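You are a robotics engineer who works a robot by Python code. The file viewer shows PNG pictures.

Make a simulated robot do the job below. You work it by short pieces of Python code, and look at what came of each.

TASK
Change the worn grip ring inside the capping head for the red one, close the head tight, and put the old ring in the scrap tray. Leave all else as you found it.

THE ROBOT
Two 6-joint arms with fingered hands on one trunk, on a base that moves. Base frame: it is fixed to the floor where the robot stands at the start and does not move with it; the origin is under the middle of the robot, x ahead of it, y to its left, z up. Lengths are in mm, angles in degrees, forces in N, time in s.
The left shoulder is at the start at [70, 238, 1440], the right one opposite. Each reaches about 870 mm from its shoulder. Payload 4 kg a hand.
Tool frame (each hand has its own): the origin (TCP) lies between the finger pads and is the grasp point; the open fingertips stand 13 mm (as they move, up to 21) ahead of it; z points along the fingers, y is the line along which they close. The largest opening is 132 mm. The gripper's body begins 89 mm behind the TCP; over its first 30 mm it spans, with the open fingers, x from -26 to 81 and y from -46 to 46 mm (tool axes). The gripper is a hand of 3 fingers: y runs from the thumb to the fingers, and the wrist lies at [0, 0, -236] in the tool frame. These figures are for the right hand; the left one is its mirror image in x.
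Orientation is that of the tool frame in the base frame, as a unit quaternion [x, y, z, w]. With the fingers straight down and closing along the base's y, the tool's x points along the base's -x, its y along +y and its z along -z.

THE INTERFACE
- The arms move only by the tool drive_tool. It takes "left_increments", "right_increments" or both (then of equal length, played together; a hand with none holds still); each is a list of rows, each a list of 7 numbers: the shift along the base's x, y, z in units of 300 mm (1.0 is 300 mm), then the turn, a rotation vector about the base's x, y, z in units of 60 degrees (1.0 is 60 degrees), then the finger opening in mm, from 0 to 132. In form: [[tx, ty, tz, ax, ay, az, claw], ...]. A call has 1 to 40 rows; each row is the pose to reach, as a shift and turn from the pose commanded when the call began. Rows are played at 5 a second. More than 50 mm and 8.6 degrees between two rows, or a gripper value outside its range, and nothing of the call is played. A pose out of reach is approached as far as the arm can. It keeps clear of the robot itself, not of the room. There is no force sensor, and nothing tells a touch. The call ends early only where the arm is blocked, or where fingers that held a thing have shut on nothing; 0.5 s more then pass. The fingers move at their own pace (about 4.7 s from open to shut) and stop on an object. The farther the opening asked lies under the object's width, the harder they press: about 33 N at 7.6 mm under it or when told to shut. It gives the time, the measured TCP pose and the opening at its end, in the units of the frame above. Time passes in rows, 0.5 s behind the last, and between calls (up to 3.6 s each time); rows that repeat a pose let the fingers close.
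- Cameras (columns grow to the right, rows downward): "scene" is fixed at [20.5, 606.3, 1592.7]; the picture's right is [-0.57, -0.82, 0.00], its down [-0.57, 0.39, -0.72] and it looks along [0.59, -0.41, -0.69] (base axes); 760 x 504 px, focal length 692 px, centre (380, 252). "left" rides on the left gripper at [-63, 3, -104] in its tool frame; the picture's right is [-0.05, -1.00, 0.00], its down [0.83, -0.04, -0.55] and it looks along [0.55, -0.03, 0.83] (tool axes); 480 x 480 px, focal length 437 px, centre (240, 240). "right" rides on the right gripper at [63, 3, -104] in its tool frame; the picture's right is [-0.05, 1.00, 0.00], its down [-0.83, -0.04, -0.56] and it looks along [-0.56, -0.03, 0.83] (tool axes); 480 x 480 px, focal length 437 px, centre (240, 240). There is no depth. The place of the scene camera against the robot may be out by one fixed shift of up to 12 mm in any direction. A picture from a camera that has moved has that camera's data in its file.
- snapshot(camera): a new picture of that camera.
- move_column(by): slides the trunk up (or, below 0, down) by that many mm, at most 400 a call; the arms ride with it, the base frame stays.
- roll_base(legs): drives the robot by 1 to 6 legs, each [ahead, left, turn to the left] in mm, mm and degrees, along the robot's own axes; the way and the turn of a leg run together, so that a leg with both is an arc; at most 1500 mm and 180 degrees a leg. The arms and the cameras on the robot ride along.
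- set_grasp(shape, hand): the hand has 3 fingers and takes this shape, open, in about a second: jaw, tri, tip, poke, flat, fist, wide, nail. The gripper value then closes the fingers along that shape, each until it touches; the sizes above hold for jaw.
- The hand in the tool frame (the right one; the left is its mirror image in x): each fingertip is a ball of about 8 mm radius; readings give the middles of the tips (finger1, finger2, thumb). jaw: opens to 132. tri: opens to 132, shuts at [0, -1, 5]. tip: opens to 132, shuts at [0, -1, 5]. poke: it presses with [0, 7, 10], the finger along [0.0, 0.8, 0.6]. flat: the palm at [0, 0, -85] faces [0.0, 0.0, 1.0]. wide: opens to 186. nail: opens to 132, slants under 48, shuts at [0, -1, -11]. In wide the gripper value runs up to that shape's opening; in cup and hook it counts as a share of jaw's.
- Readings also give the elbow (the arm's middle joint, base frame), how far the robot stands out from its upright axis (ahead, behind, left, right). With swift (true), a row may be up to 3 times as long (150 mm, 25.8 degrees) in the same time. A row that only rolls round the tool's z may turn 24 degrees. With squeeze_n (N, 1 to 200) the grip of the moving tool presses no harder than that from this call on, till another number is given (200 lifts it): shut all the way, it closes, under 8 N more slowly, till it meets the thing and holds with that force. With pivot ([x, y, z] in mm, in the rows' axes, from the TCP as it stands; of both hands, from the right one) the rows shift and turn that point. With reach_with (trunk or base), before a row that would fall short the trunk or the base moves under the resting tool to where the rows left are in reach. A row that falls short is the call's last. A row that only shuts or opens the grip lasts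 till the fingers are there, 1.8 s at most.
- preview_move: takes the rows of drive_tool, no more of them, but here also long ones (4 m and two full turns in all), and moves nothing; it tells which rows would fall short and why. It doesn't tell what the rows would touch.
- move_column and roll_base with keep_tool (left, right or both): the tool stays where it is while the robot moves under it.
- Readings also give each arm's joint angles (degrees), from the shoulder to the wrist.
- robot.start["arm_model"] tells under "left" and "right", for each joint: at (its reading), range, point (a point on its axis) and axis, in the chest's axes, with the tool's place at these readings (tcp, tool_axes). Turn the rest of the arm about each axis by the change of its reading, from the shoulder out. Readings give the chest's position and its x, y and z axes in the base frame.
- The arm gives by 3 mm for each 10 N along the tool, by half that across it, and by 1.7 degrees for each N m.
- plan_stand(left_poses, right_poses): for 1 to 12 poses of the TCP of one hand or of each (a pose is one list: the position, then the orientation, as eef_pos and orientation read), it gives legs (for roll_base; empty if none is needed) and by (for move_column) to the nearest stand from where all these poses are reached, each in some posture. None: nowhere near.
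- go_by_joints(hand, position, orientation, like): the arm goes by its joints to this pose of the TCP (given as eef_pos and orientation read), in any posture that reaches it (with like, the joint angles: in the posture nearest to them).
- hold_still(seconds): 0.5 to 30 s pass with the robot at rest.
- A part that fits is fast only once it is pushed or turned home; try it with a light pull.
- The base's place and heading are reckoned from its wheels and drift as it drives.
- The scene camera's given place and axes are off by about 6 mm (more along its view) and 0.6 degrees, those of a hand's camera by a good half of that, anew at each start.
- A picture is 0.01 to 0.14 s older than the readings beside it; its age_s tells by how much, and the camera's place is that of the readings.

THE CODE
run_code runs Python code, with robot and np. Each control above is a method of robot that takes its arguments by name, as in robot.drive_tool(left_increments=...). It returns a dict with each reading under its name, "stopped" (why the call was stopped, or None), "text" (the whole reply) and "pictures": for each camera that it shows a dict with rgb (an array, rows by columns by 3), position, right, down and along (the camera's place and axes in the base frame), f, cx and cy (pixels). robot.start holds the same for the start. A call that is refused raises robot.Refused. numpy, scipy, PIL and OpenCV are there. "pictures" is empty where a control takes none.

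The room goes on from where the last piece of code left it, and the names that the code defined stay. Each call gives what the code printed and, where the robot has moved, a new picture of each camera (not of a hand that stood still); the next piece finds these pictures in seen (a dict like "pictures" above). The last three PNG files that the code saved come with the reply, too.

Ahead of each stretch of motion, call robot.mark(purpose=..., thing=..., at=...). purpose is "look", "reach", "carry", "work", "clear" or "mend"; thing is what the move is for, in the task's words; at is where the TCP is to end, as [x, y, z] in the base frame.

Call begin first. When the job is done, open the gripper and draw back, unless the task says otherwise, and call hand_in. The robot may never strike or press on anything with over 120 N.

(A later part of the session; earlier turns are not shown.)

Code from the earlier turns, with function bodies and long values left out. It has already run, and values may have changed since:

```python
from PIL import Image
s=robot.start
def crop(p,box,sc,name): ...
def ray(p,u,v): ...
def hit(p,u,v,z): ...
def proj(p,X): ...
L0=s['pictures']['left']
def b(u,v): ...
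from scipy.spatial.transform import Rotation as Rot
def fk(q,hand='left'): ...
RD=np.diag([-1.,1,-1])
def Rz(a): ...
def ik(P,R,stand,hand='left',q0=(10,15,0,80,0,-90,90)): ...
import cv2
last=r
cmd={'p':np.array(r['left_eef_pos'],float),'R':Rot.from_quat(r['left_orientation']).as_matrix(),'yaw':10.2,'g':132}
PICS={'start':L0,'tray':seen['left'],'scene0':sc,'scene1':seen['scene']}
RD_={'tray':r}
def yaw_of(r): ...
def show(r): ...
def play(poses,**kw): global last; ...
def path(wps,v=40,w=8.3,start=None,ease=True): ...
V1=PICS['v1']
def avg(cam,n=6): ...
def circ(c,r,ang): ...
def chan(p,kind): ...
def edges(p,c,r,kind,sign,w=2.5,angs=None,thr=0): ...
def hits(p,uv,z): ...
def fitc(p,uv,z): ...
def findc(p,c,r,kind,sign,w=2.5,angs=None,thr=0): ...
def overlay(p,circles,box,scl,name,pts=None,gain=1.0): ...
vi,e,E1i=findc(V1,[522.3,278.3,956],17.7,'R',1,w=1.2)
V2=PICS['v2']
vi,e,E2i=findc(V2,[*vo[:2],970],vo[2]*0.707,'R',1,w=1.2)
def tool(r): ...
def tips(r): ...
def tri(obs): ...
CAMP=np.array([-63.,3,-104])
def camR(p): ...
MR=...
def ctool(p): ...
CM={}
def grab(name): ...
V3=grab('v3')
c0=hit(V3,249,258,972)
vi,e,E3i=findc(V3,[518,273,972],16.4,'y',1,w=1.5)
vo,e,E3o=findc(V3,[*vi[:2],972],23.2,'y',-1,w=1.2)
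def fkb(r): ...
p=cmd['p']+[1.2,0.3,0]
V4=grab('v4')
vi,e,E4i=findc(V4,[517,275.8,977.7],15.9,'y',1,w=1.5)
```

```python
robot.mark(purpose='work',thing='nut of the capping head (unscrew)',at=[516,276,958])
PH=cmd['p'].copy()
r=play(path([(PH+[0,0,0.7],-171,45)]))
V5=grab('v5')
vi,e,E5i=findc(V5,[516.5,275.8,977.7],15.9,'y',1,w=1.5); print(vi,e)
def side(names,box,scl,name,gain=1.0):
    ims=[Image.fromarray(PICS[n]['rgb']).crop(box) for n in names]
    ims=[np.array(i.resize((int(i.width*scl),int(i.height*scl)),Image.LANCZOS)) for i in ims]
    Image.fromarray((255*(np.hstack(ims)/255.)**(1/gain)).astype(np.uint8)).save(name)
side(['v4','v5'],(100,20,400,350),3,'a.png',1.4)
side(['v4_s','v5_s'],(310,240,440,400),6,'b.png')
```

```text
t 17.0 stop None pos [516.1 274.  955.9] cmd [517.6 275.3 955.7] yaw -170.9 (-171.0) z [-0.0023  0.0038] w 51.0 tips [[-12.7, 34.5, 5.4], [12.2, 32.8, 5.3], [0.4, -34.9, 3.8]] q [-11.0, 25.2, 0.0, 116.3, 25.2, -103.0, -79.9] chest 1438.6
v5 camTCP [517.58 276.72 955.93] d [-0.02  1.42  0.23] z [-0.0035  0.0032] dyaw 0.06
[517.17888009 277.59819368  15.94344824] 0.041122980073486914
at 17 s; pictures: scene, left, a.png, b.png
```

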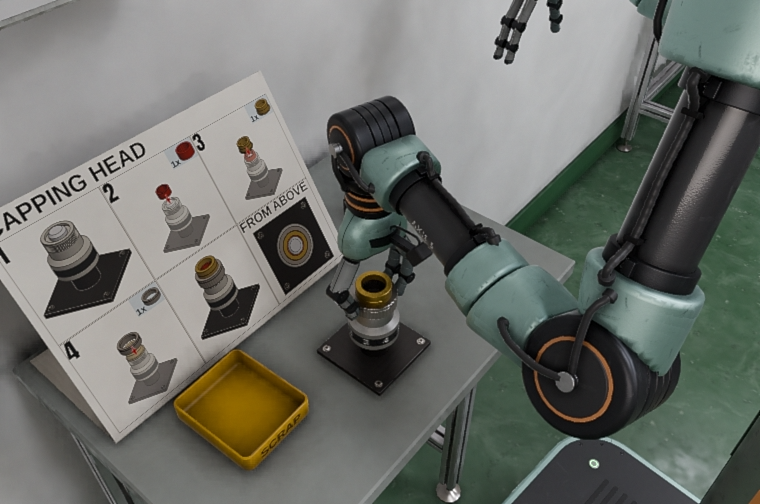

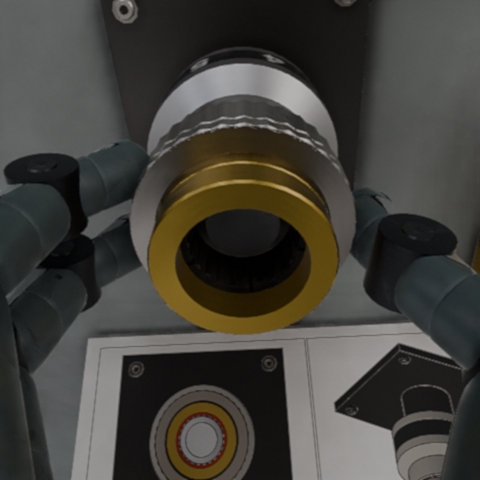

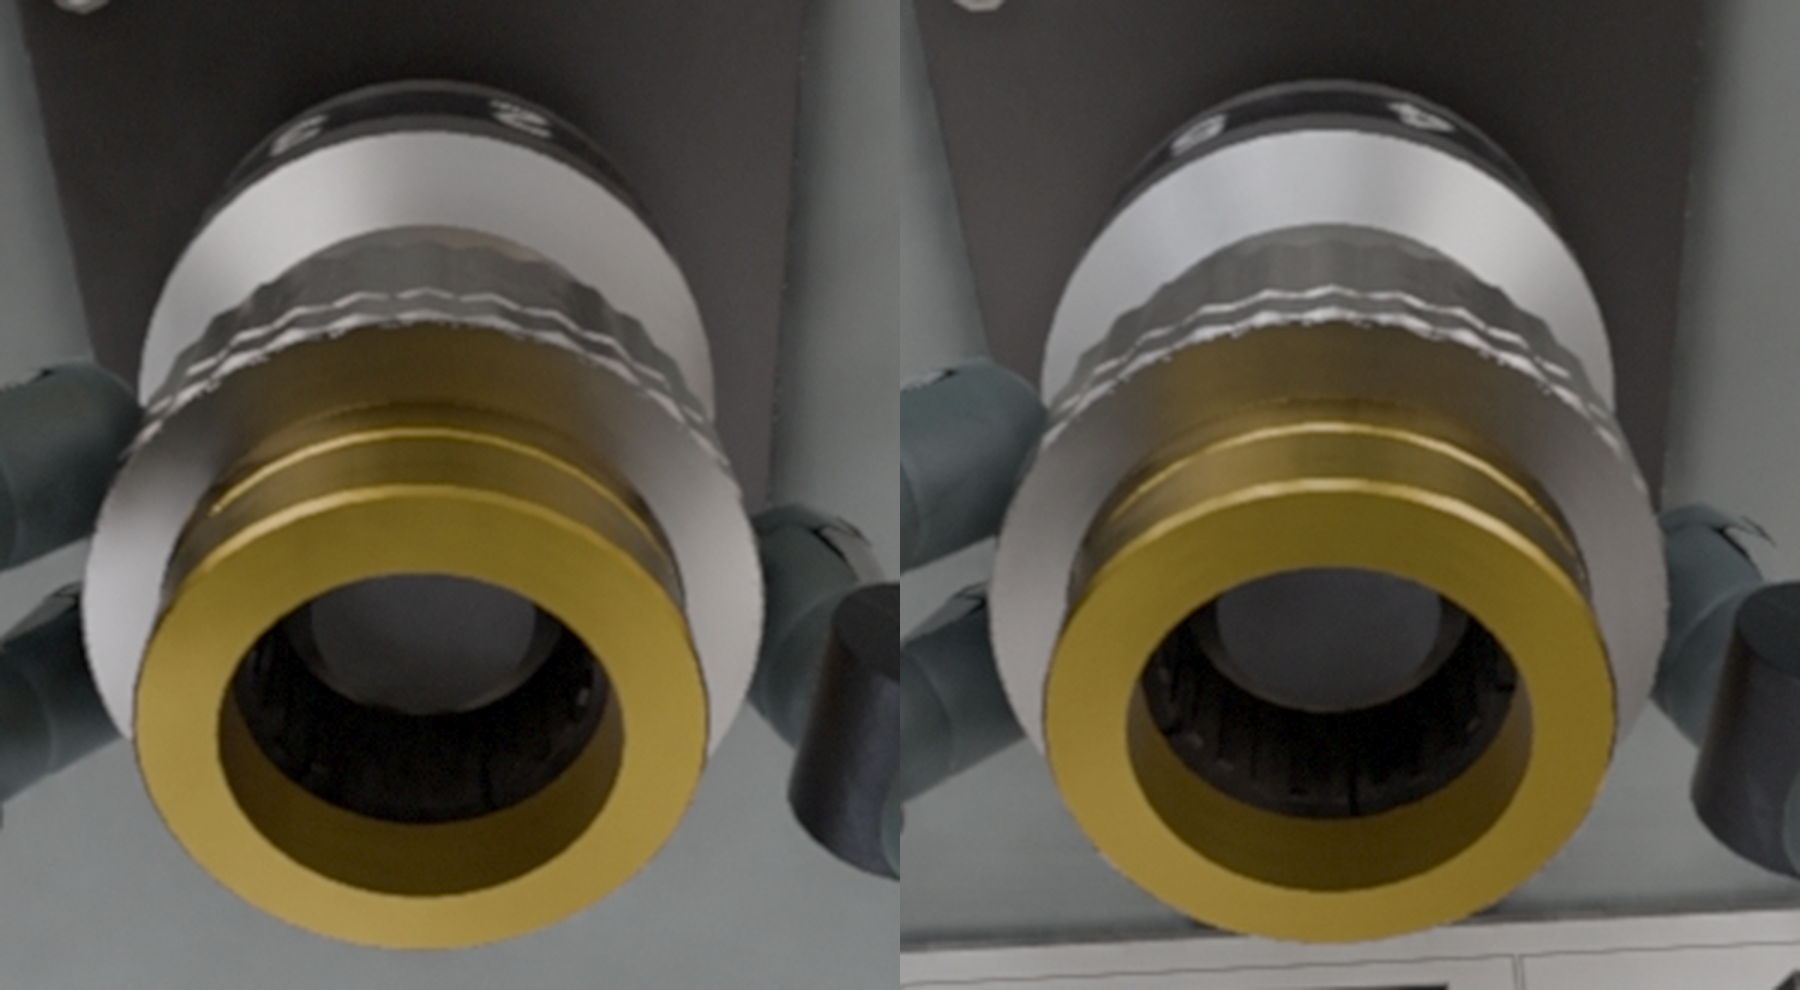

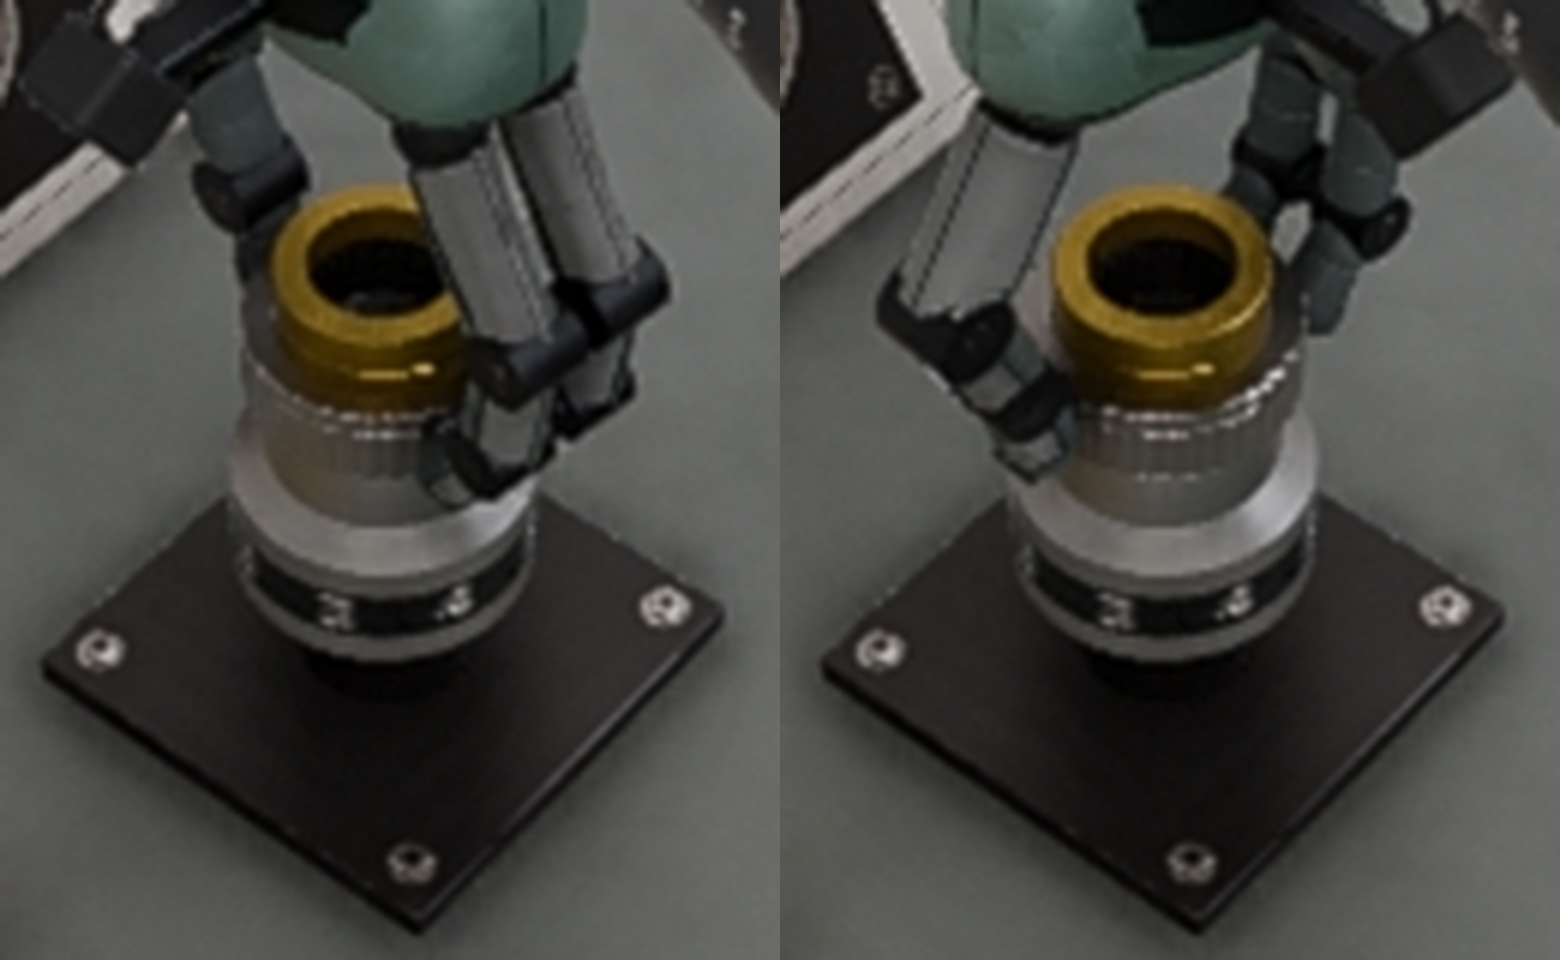

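```python
r=play(path([(PH+[0,0,1.9],-47,45)]))
V6=grab('v6')
vi,e,E6i=findc(V6,[516.5,275.8,977.7],15.9,'y',1,w=1.5); print(vi,e)
side(['v4','v6'],(100,20,400,350),3,'a.png',1.4)
side(['v2_s','v6_s'],(335,260,415,365),10,'b.png')
```

```text
t 20.5 stop None pos [514.  273.3 955.6] cmd [517.6 275.3 956.9] yaw -47.0 (-47.0) z [-0.0034 -0.0029] w 51.0 tips [[-12.2, 33.1, 5.1], [12.2, 32.8, 5.3], [0.4, -34.9, 3.8]] q [-11.2, 25.8, 0.0, 116.4, 26.1, -102.6, 44.3] chest 1439.5
v6 camTCP [515.91 276.09 956.98] d [-1.69  0.79  0.08] z [-0.0019 -0.0048] dyaw -0.08
[514.86302981 275.69258378  15.98221112] 0.03894122966569036
at 20 s; pictures: scene, left, a.png, b.png
```

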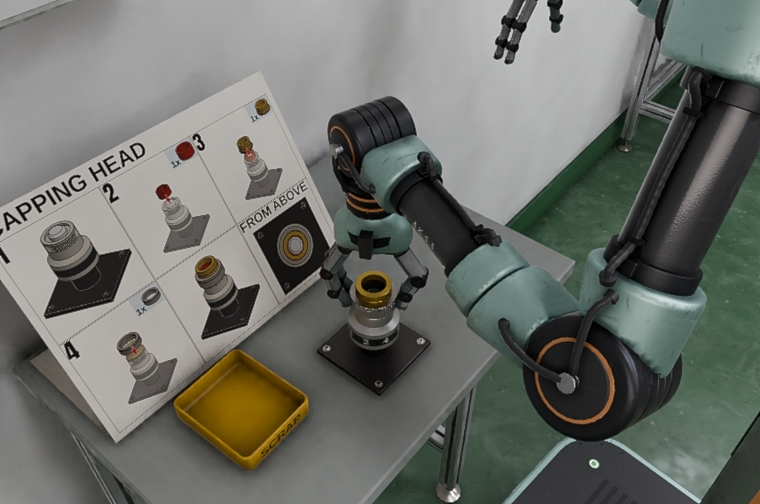

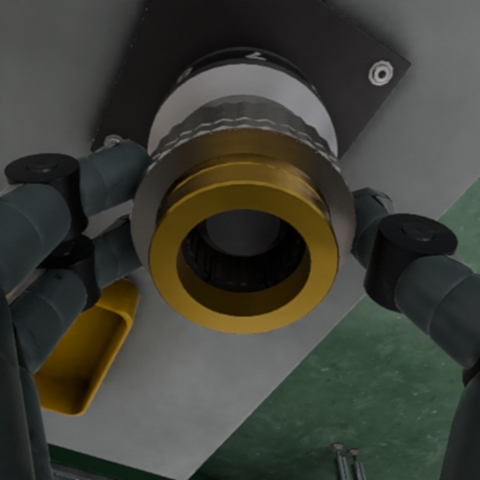

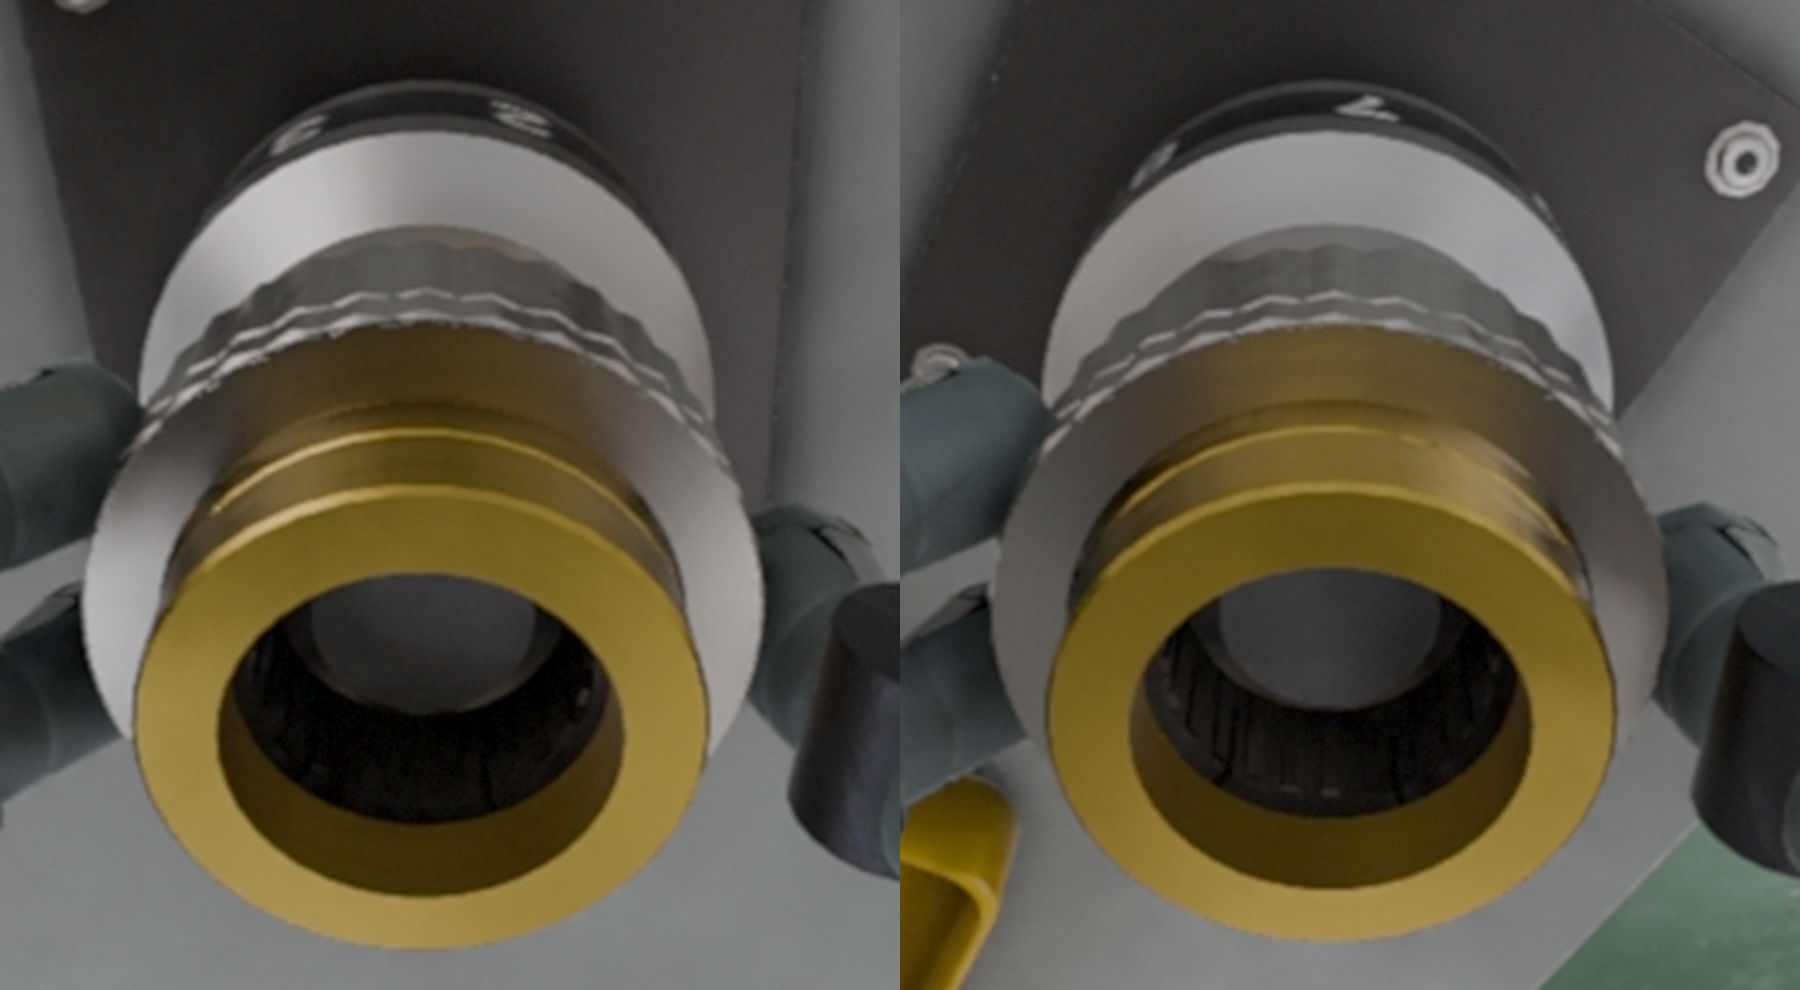

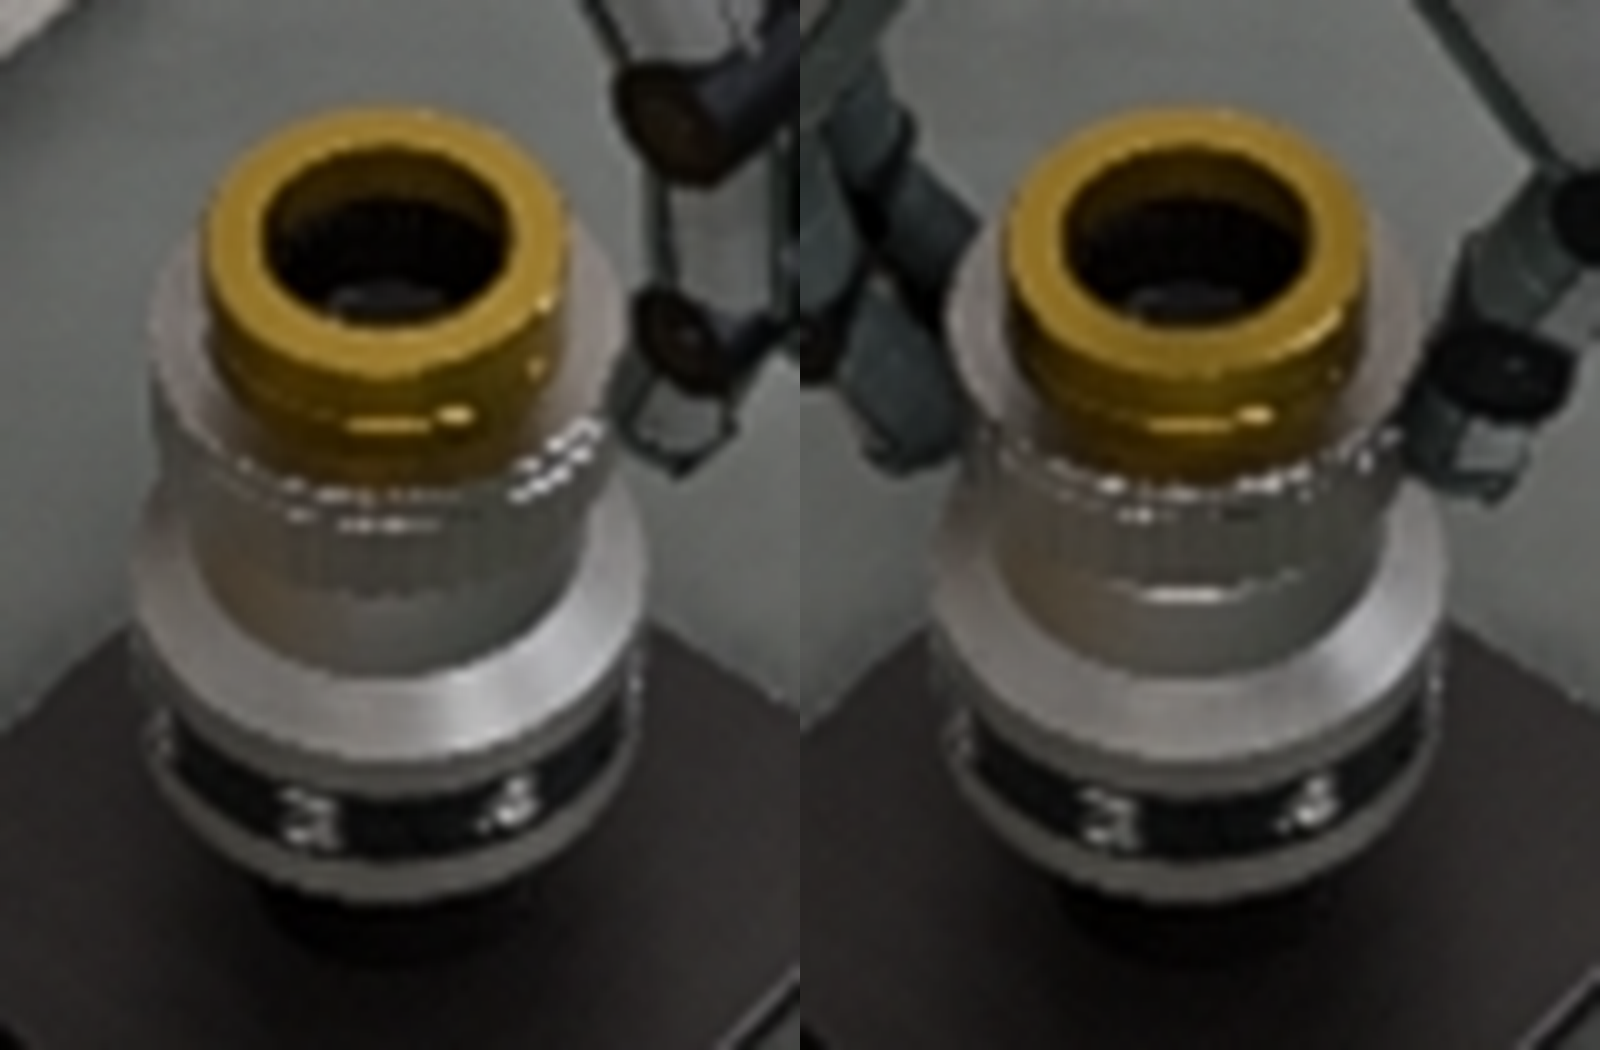

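```python
ps=path([(PH+[0,0,3.0],74,45)])
r=play(ps+[(PH+[0,0,6.0],74,45)])
V7=grab('v7')
vi,e,E7i=findc(V7,[516.5,275.8,977.7],15.9,'y',1,w=1.5); print(vi,e)
side(['v6','v7'],(100,20,400,350),3,'a.png',1.4)
side(['v2_s','v7_s'],(335,260,415,365),10,'b.png')
```

```text
t 24.3 stop None pos [514.6 274.9 957.6] cmd [517.6 275.3 961. ] yaw 73.7 (74.0) z [-0.0012  0.0016] w 51.0 tips [[-12.6, 35.2, 4.8], [12.2, 32.8, 5.3], [0.4, -34.9, 3.8]] q [-11.4, 25.7, 0.0, 117.0, 25.7, -103.0, 165.3] chest 1439.6
v7 camTCP [516.14 275.4  958.1 ] d [-1.46  0.1  -2.9 ] z [-0.002   0.0004] dyaw -0.16
[516.88160671 274.98302984  15.88179731] 0.03460527213940612
at 24 s; pictures: scene, left, a.png, b.png
```

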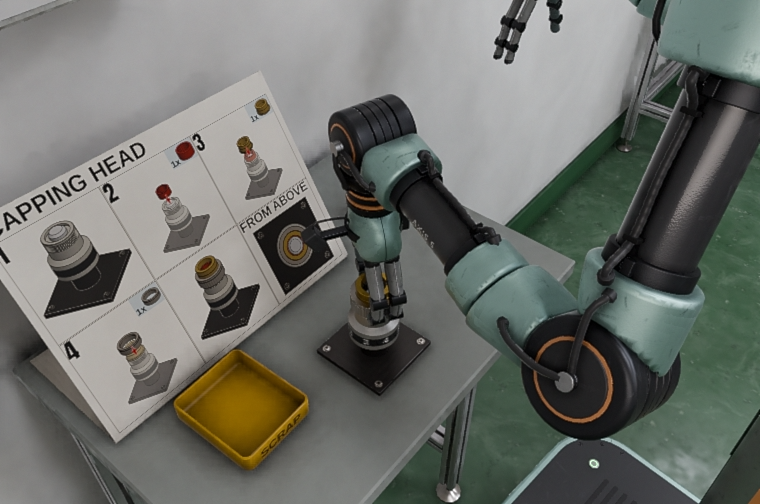

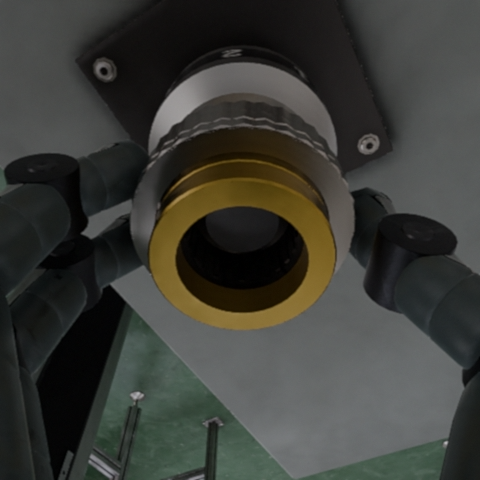

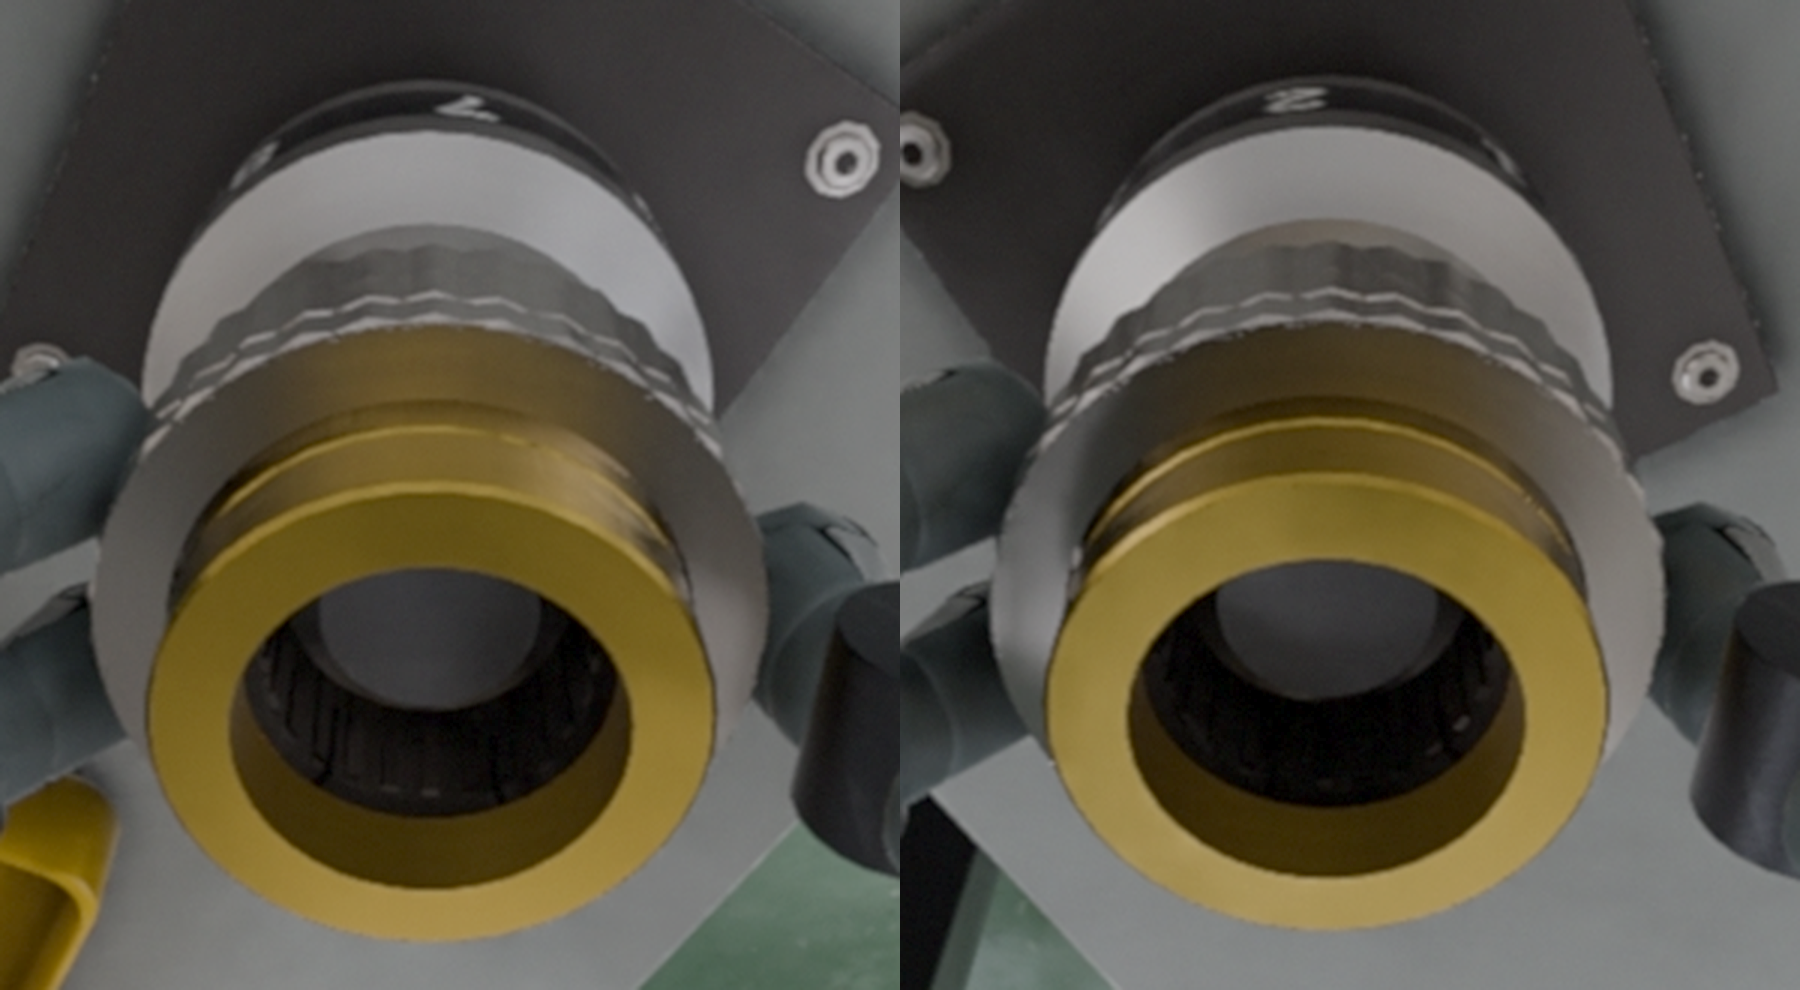

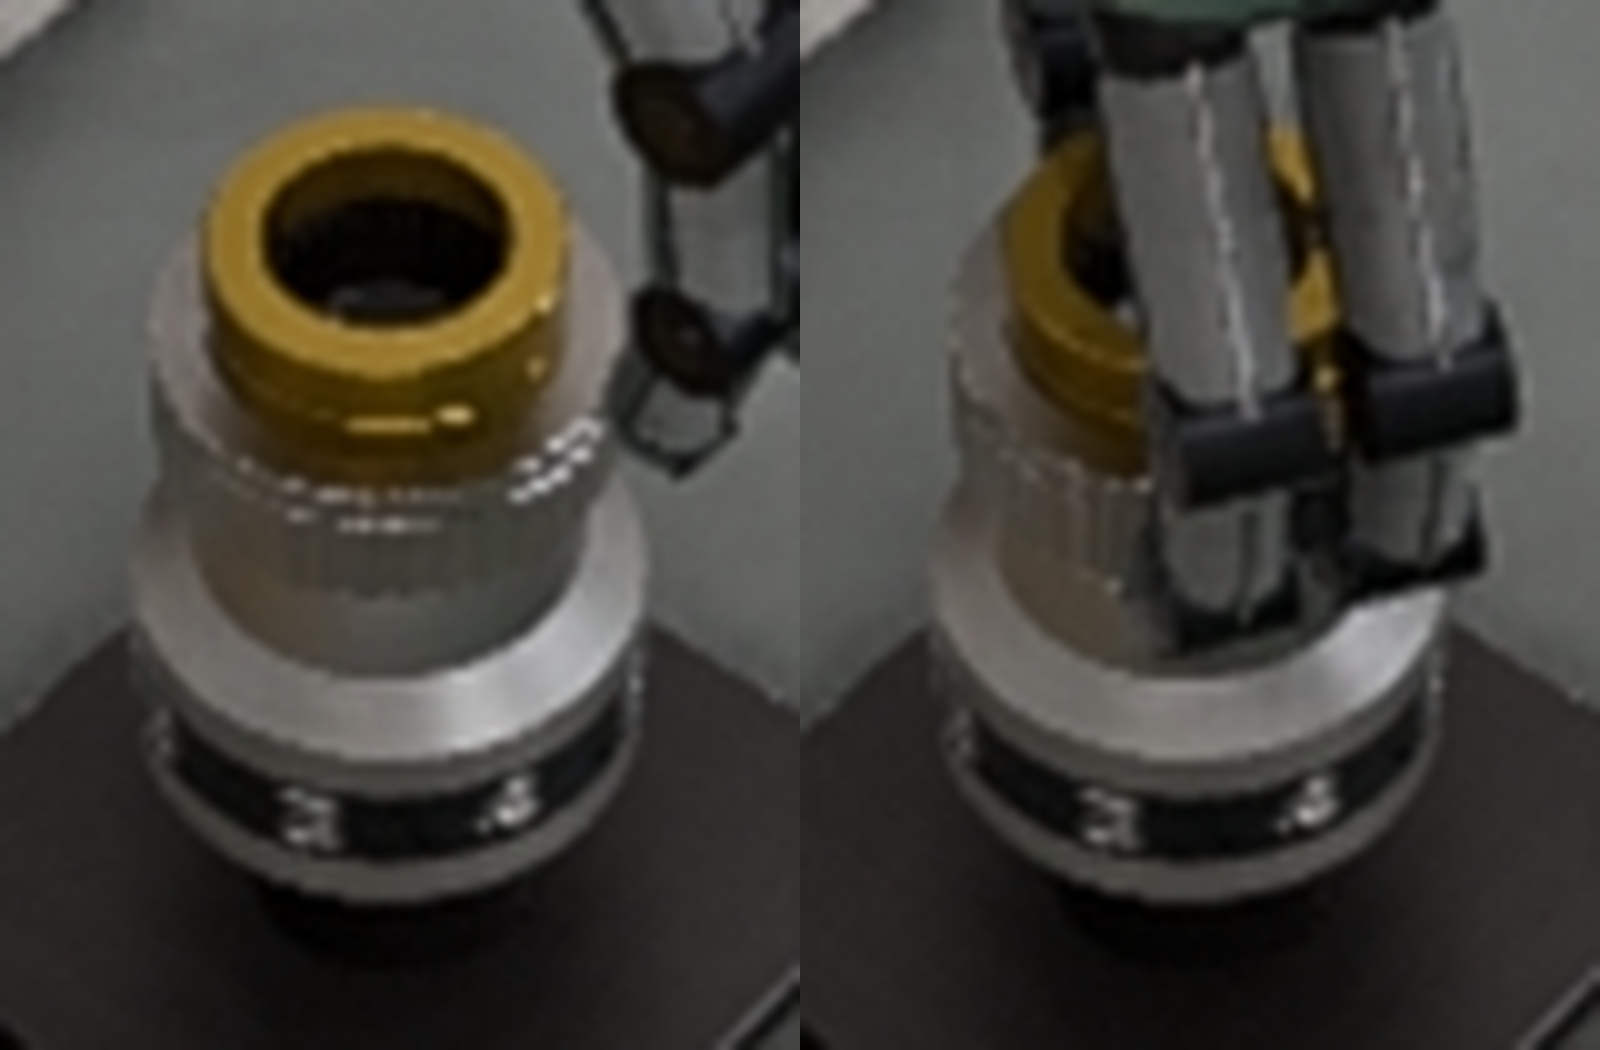

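```python
def play(poses,**kw):
    global last
    for i in range(0,len(poses),40):
        ch=poses[i:i+40]
        rows=[[*((np.array(p,float)-cmd['p'])/300),0,0,(y-cmd['yaw'])/60,g] for p,y,g in ch]
        r=robot.drive_tool(left_increments=[[float(v) for v in q] for q in rows],**kw)
        p,y,g=ch[-1]; cmd.update(p=np.array(p,float),yaw=y,R=Rz(y)@RD,g=g); last=r
        show(r)
        if r['stopped']:
            print(r['text']); raise RuntimeError('stopped')
    return r
p1=PH+[0,0,2.7]
ps=[(p1,74,45),(p1,74,76)]+path([(p1,-258,76)],w=22,start=(p1,74,76))+[(p1,-258,45)]
r=play(ps)
V8=grab('v8')
vi,e,E8i=findc(V8,[516.5,275.8,977.7],15.9,'y',1,w=1.5); print(vi,e)
```

```text
t 30.5 stop None pos [516.4 272.2 958.2] cmd [517.6 275.3 957.7] yaw -258.2 (-258.0) z [-0.0018  0.0041] w 51.5 tips [[-12.5, 34.3, 4.6], [12.0, 34.0, 5.7], [0.1, -33.2, 3.2]] q [-10.9, 25.2, 0.0, 116.6, 25.1, -103.3, -167.2] chest 1440.6
v8 camTCP [517.82 275.91 958.52] d [0.22 0.61 0.82] z [-0.0017  0.0057] dyaw -0.32
[517.60350061 275.99394072  15.95588408] 0.04040419760900438
at 30 s; pictures: scene, left
```

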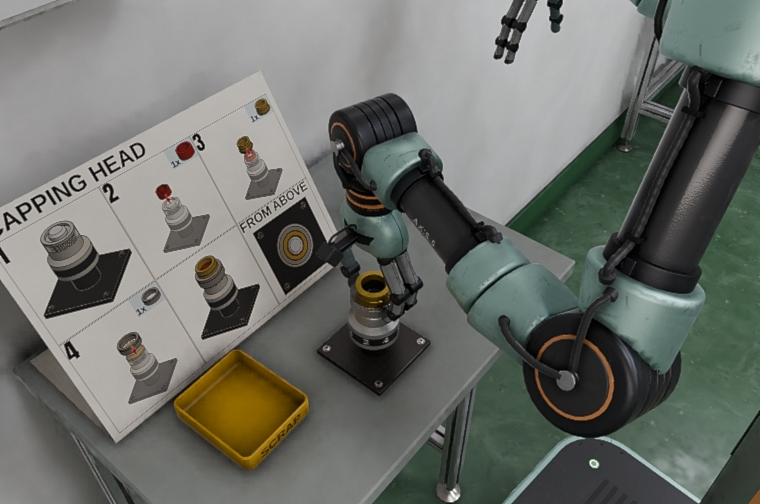

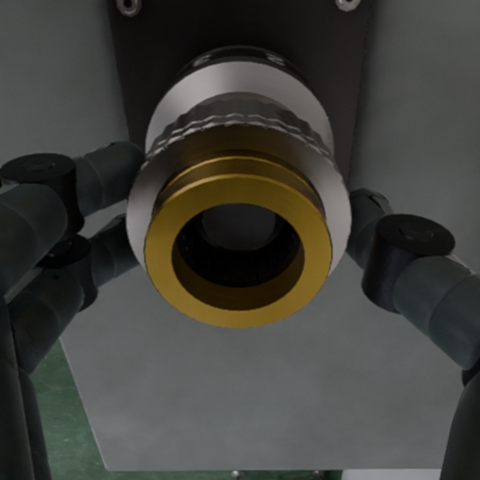

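```python
r=play(path([(p1+[0,0,1.3+2.2],-90,45)]))
V9=grab('v9')
def brass(V,z=977.7):
    vi,e,E=findc(V,[516.5,275.8,z],15.9,'y',1,w=1.8); p,R=ctool(V); print('brass',vi.round(2),round(e,3),'in tool',(R.T@(np.r_[vi[:2],z]-p)).round(2)); return E
for V in (V4,V5,V6,V7,V8,V9): brass(V)
if ctool(V9)[0][2]-cmd['p'][2]<-0.8:
    r=play(path([(p1+[0,0,2.6+2.5],74,45)]))
    V10=grab('v10'); brass(V10)
```

```text
t 35.3 stop None pos [514.  274.1 959.9] cmd [517.6 275.3 961.2] yaw -89.8 (-90.0) z [-0.0056 -0.0057] w 50.9 tips [[-11.2, 33.3, 4.3], [12.6, 32.9, 5.3], [-0.2, -33.6, 3.3]] q [-11.1, 26.2, 0.0, 116.8, 26.6, -103.2, 1.8] chest 1440.2
v9 camTCP [517.08 275.47 959.56] d [-0.52  0.17 -1.64] z [-0.0055 -0.004 ] dyaw 0.14
brass [516.51 275.9   15.89] 0.035 in tool [ -0.15  -0.3  -22.31]
brass [517.19 277.6   15.95] 0.04 in tool [ -0.31  -1.01 -21.76]
brass [514.86 275.69  15.98] 0.046 in tool [  0.37  -1.13 -20.72]
brass [516.88 274.98  15.88] 0.037 in tool [  0.2   -0.79 -19.6 ]
brass [517.6  275.99  15.95] 0.032 in tool [ -0.24   0.2  -19.18]
brass [516.23 275.08  15.96] 0.049 in tool [ -0.46  -0.95 -18.13]
t 39.9 stop None pos [516.1 274.7 960.7] cmd [517.6 275.3 962.8] yaw 74.2 (74.0) z [-0.0028  0.0004] w 50.9 tips [[-11.2, 33.3, 4.3], [12.6, 32.9, 5.3], [-0.2, -33.6, 3.3]] q [-11.0, 25.8, 0.0, 117.1, 26.0, -103.5, 165.8] chest 1439.8
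v10 camTCP [518.4  274.87 960.5 ] d [ 0.8  -0.43 -2.3 ] z [-0.0009 -0.    ] dyaw 0.16
brass [518.94 275.22  15.77] 0.045 in tool [ -0.49  -0.41 -17.2 ]
at 40 s; pictures: scene, left
```

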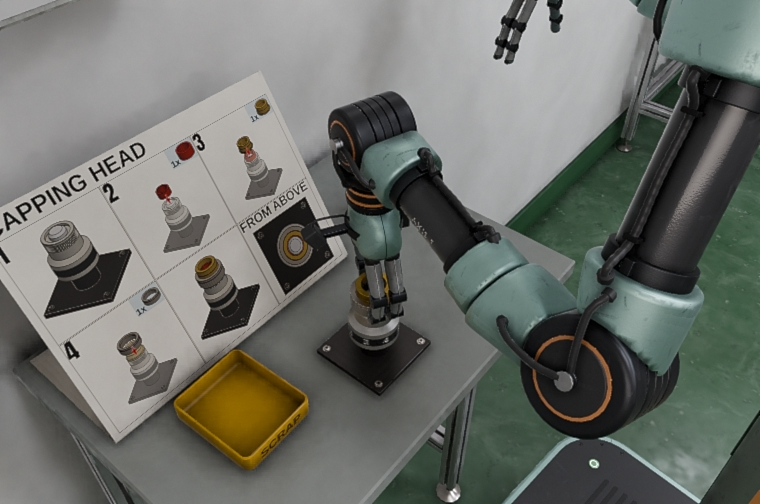

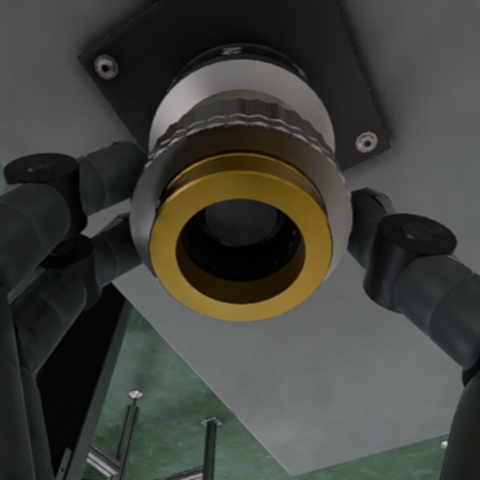

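```python
def shift(a,b,box):
    A=chan(PICS[a],'g')[box[1]:box[3],box[0]:box[2]].astype(np.float32);B=chan(PICS[b],'g')[box[1]:box[3],box[0]:box[2]].astype(np.float32)
    M=np.eye(2,3,dtype=np.float32); cc,M=cv2.findTransformECC(A,B,M,cv2.MOTION_TRANSLATION); return M[:,2].round(2),round(cc,3)
for k in ['v3','v4','v5','v6','v7','v8','v9','v10']: print(k,shift('v2_s',k+'_s',(520,445,690,504)),RD_[k]['robot x, y, heading'],RD_[k]['chest position'],RD_[k]['right_eef_pos'])
p2=PH+[0,0,5.0]
r=play([(p2,74,45),(p2,74,76)]+path([(p2,-258,76)],w=22,start=(p2,74,76))+[(p2,-258,45)])
brass(grab('v11'))
r=play(path([(p2+[0,0,1.1+2.4],-100,45)]))
brass(grab('v12'));
```

```text
v3 (array([ 0.02, -0.  ], dtype=float32), 1.0) [228.0, -109.4, 10.4] [225.5, -110.3, 1440.3] [800.7, -249.8, 1030.8]
v4 (array([-0.02, -0.02], dtype=float32), 1.0) [228.1, -109.4, 10.4] [225.9, -110.1, 1440.3] [800.9, -249.6, 1030.8]
v5 (array([-0.03,  0.01], dtype=float32), 1.0) [228.0, -109.4, 10.4] [226.7, -109.6, 1438.6] [801.6, -248.1, 1031.5]
v6 (array([0.01, 0.03], dtype=float32), 1.0) [228.0, -109.4, 10.4] [224.9, -109.6, 1439.5] [801.2, -248.5, 1031.7]
v7 (array([-0.05, -0.03], dtype=float32), 1.0) [228.1, -109.4, 10.4] [226.9, -109.7, 1439.6] [801.8, -248.3, 1030.6]
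v8 (array([-0.  , -0.03], dtype=float32), 1.0) [228.1, -109.4, 10.4] [226.6, -112.4, 1440.6] [801.5, -248.8, 1030.6]
v9 (array([0.01, 0.02], dtype=float32), 1.0) [228.0, -109.5, 10.4] [225.9, -108.6, 1440.2] [801.9, -248.1, 1031.9]
v10 (array([-0.,  0.], dtype=float32), 1.0) [228.0, -109.4, 10.4] [226.0, -109.1, 1439.8] [802.3, -248.6, 1031.6]
t 46.1 stop None pos [516.5 273.6 958.9] cmd [517.6 275.3 960. ] yaw -258.1 (-258.0) z [-0.0056 -0.0006] w 51.5 tips [[-11.2, 33.3, 4.3], [11.9, 34.3, 5.2], [0.2, -33.2, 2.1]] q [-10.9, 25.8, 0.0, 116.8, 26.0, -103.4, -166.5] chest 1439.8
v11 camTCP [518.13 275.45 959.8 ] d [ 0.53  0.15 -0.2 ] z [-0.0036  0.0006] dyaw -0.03
brass [517.88 275.24  15.84] 0.038 in tool [  0.12   0.35 -17.9 ]
t 50.7 stop None pos [514.8 274.2 960.8] cmd [517.6 275.3 963.5] yaw -100.0 (-100.0) z [-0.0059 -0.0023] w 51.1 tips [[-11.8, 32.6, 5.9], [11.9, 34.3, 5.2], [-0.6, -33.5, 4.3]] q [-11.1, 26.1, 0.0, 117.2, 26.4, -103.7, -8.1] chest 1440.7
v12 camTCP [515.26 276.48 960.1 ] d [-2.34  1.18 -3.4 ] z [-0.0086 -0.0037] dyaw 0.04
brass [514.71 276.14  15.72] 0.045 in tool [ -0.52  -0.62 -17.6 ]
at 51 s; pictures: scene, left
```

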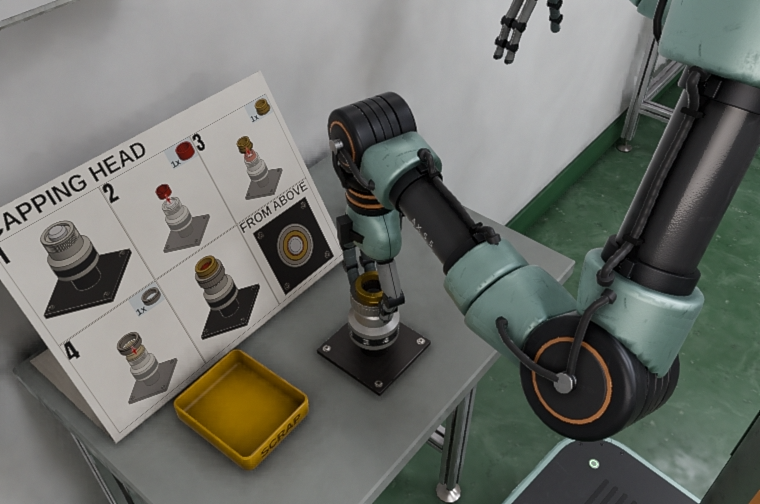

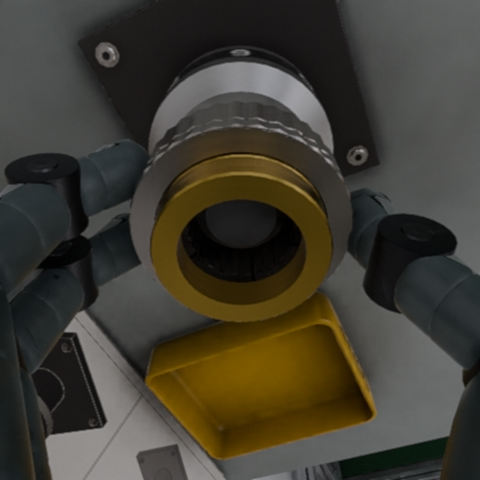

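```python
def intool(V):
    """camera expressed in a frame with origin TCP, z up (tool rotated by RD)"""
    R=RD@MR; q=dict(V); q.update(position=RD@CAMP,right=R[:,0],down=R[:,1],along=R[:,2]); return q
def rel(V,E,r):
    q=intool(V); v,e=fitc(q,E,0.); k=r/v[2]; o=q['position']; return o+(np.r_[v[:2],0]-o)*k
for k in ['v1','v2','v3','v4','v5','v6','v7','v8','v9','v10','v11','v12']:
    V=PICS[k]; vi,e,E=findc(V,[516.5,275.8,977.7],15.9,'y',1,w=2.2)
    X=rel(V,E,15.88); print(k,CM[k]['yaw'],X.round(2),'in cmd frame',(CM[k]['p']+Rz(CM[k]['yaw'])@X).round(2)) if k in CM else print(k,X.round(2))
side(['v10','v11','v12'],(100,20,400,350),2.2,'a.png',1.4)
side(['v8_s','v9_s','v11_s','v12_s'],(335,260,415,365),6,'b.png')
```

```text
v1 [  6.11  10.8  -48.61]
v2 [ -2.48  -2.81 -27.78]
v3 -262.0 [ 0.79 -2.25 21.89] in cmd frame [518.52 276.1  976.89]
v4 -261 [ 0.24 -0.32 22.42] in cmd frame [517.88 275.58 977.42]
v5 -171.0 [ 0.65 -0.98 22.2 ] in cmd frame [516.81 276.17 977.9 ]
v6 -47.0 [ 0.06 -1.09 21.29] in cmd frame [516.84 274.52 978.19]
v7 74 [-0.19 -0.8  19.6 ] in cmd frame [518.32 274.89 980.6 ]
v8 -258 [ 0.64  0.22 19.75] in cmd frame [517.25 275.88 977.45]
v9 -90.0 [ 0.84 -0.9  18.66] in cmd frame [516.7  274.46 979.86]
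v10 74.0 [ 0.03 -0.44 16.56] in cmd frame [518.03 275.21 979.36]
v11 -258 [-0.25  0.33 17.72] in cmd frame [517.33 274.99 977.72]
v12 -100.0 [-0.02 -0.62 16.86] in cmd frame [517.   275.43 980.36]
at 51 s; pictures: a.png, b.png
```

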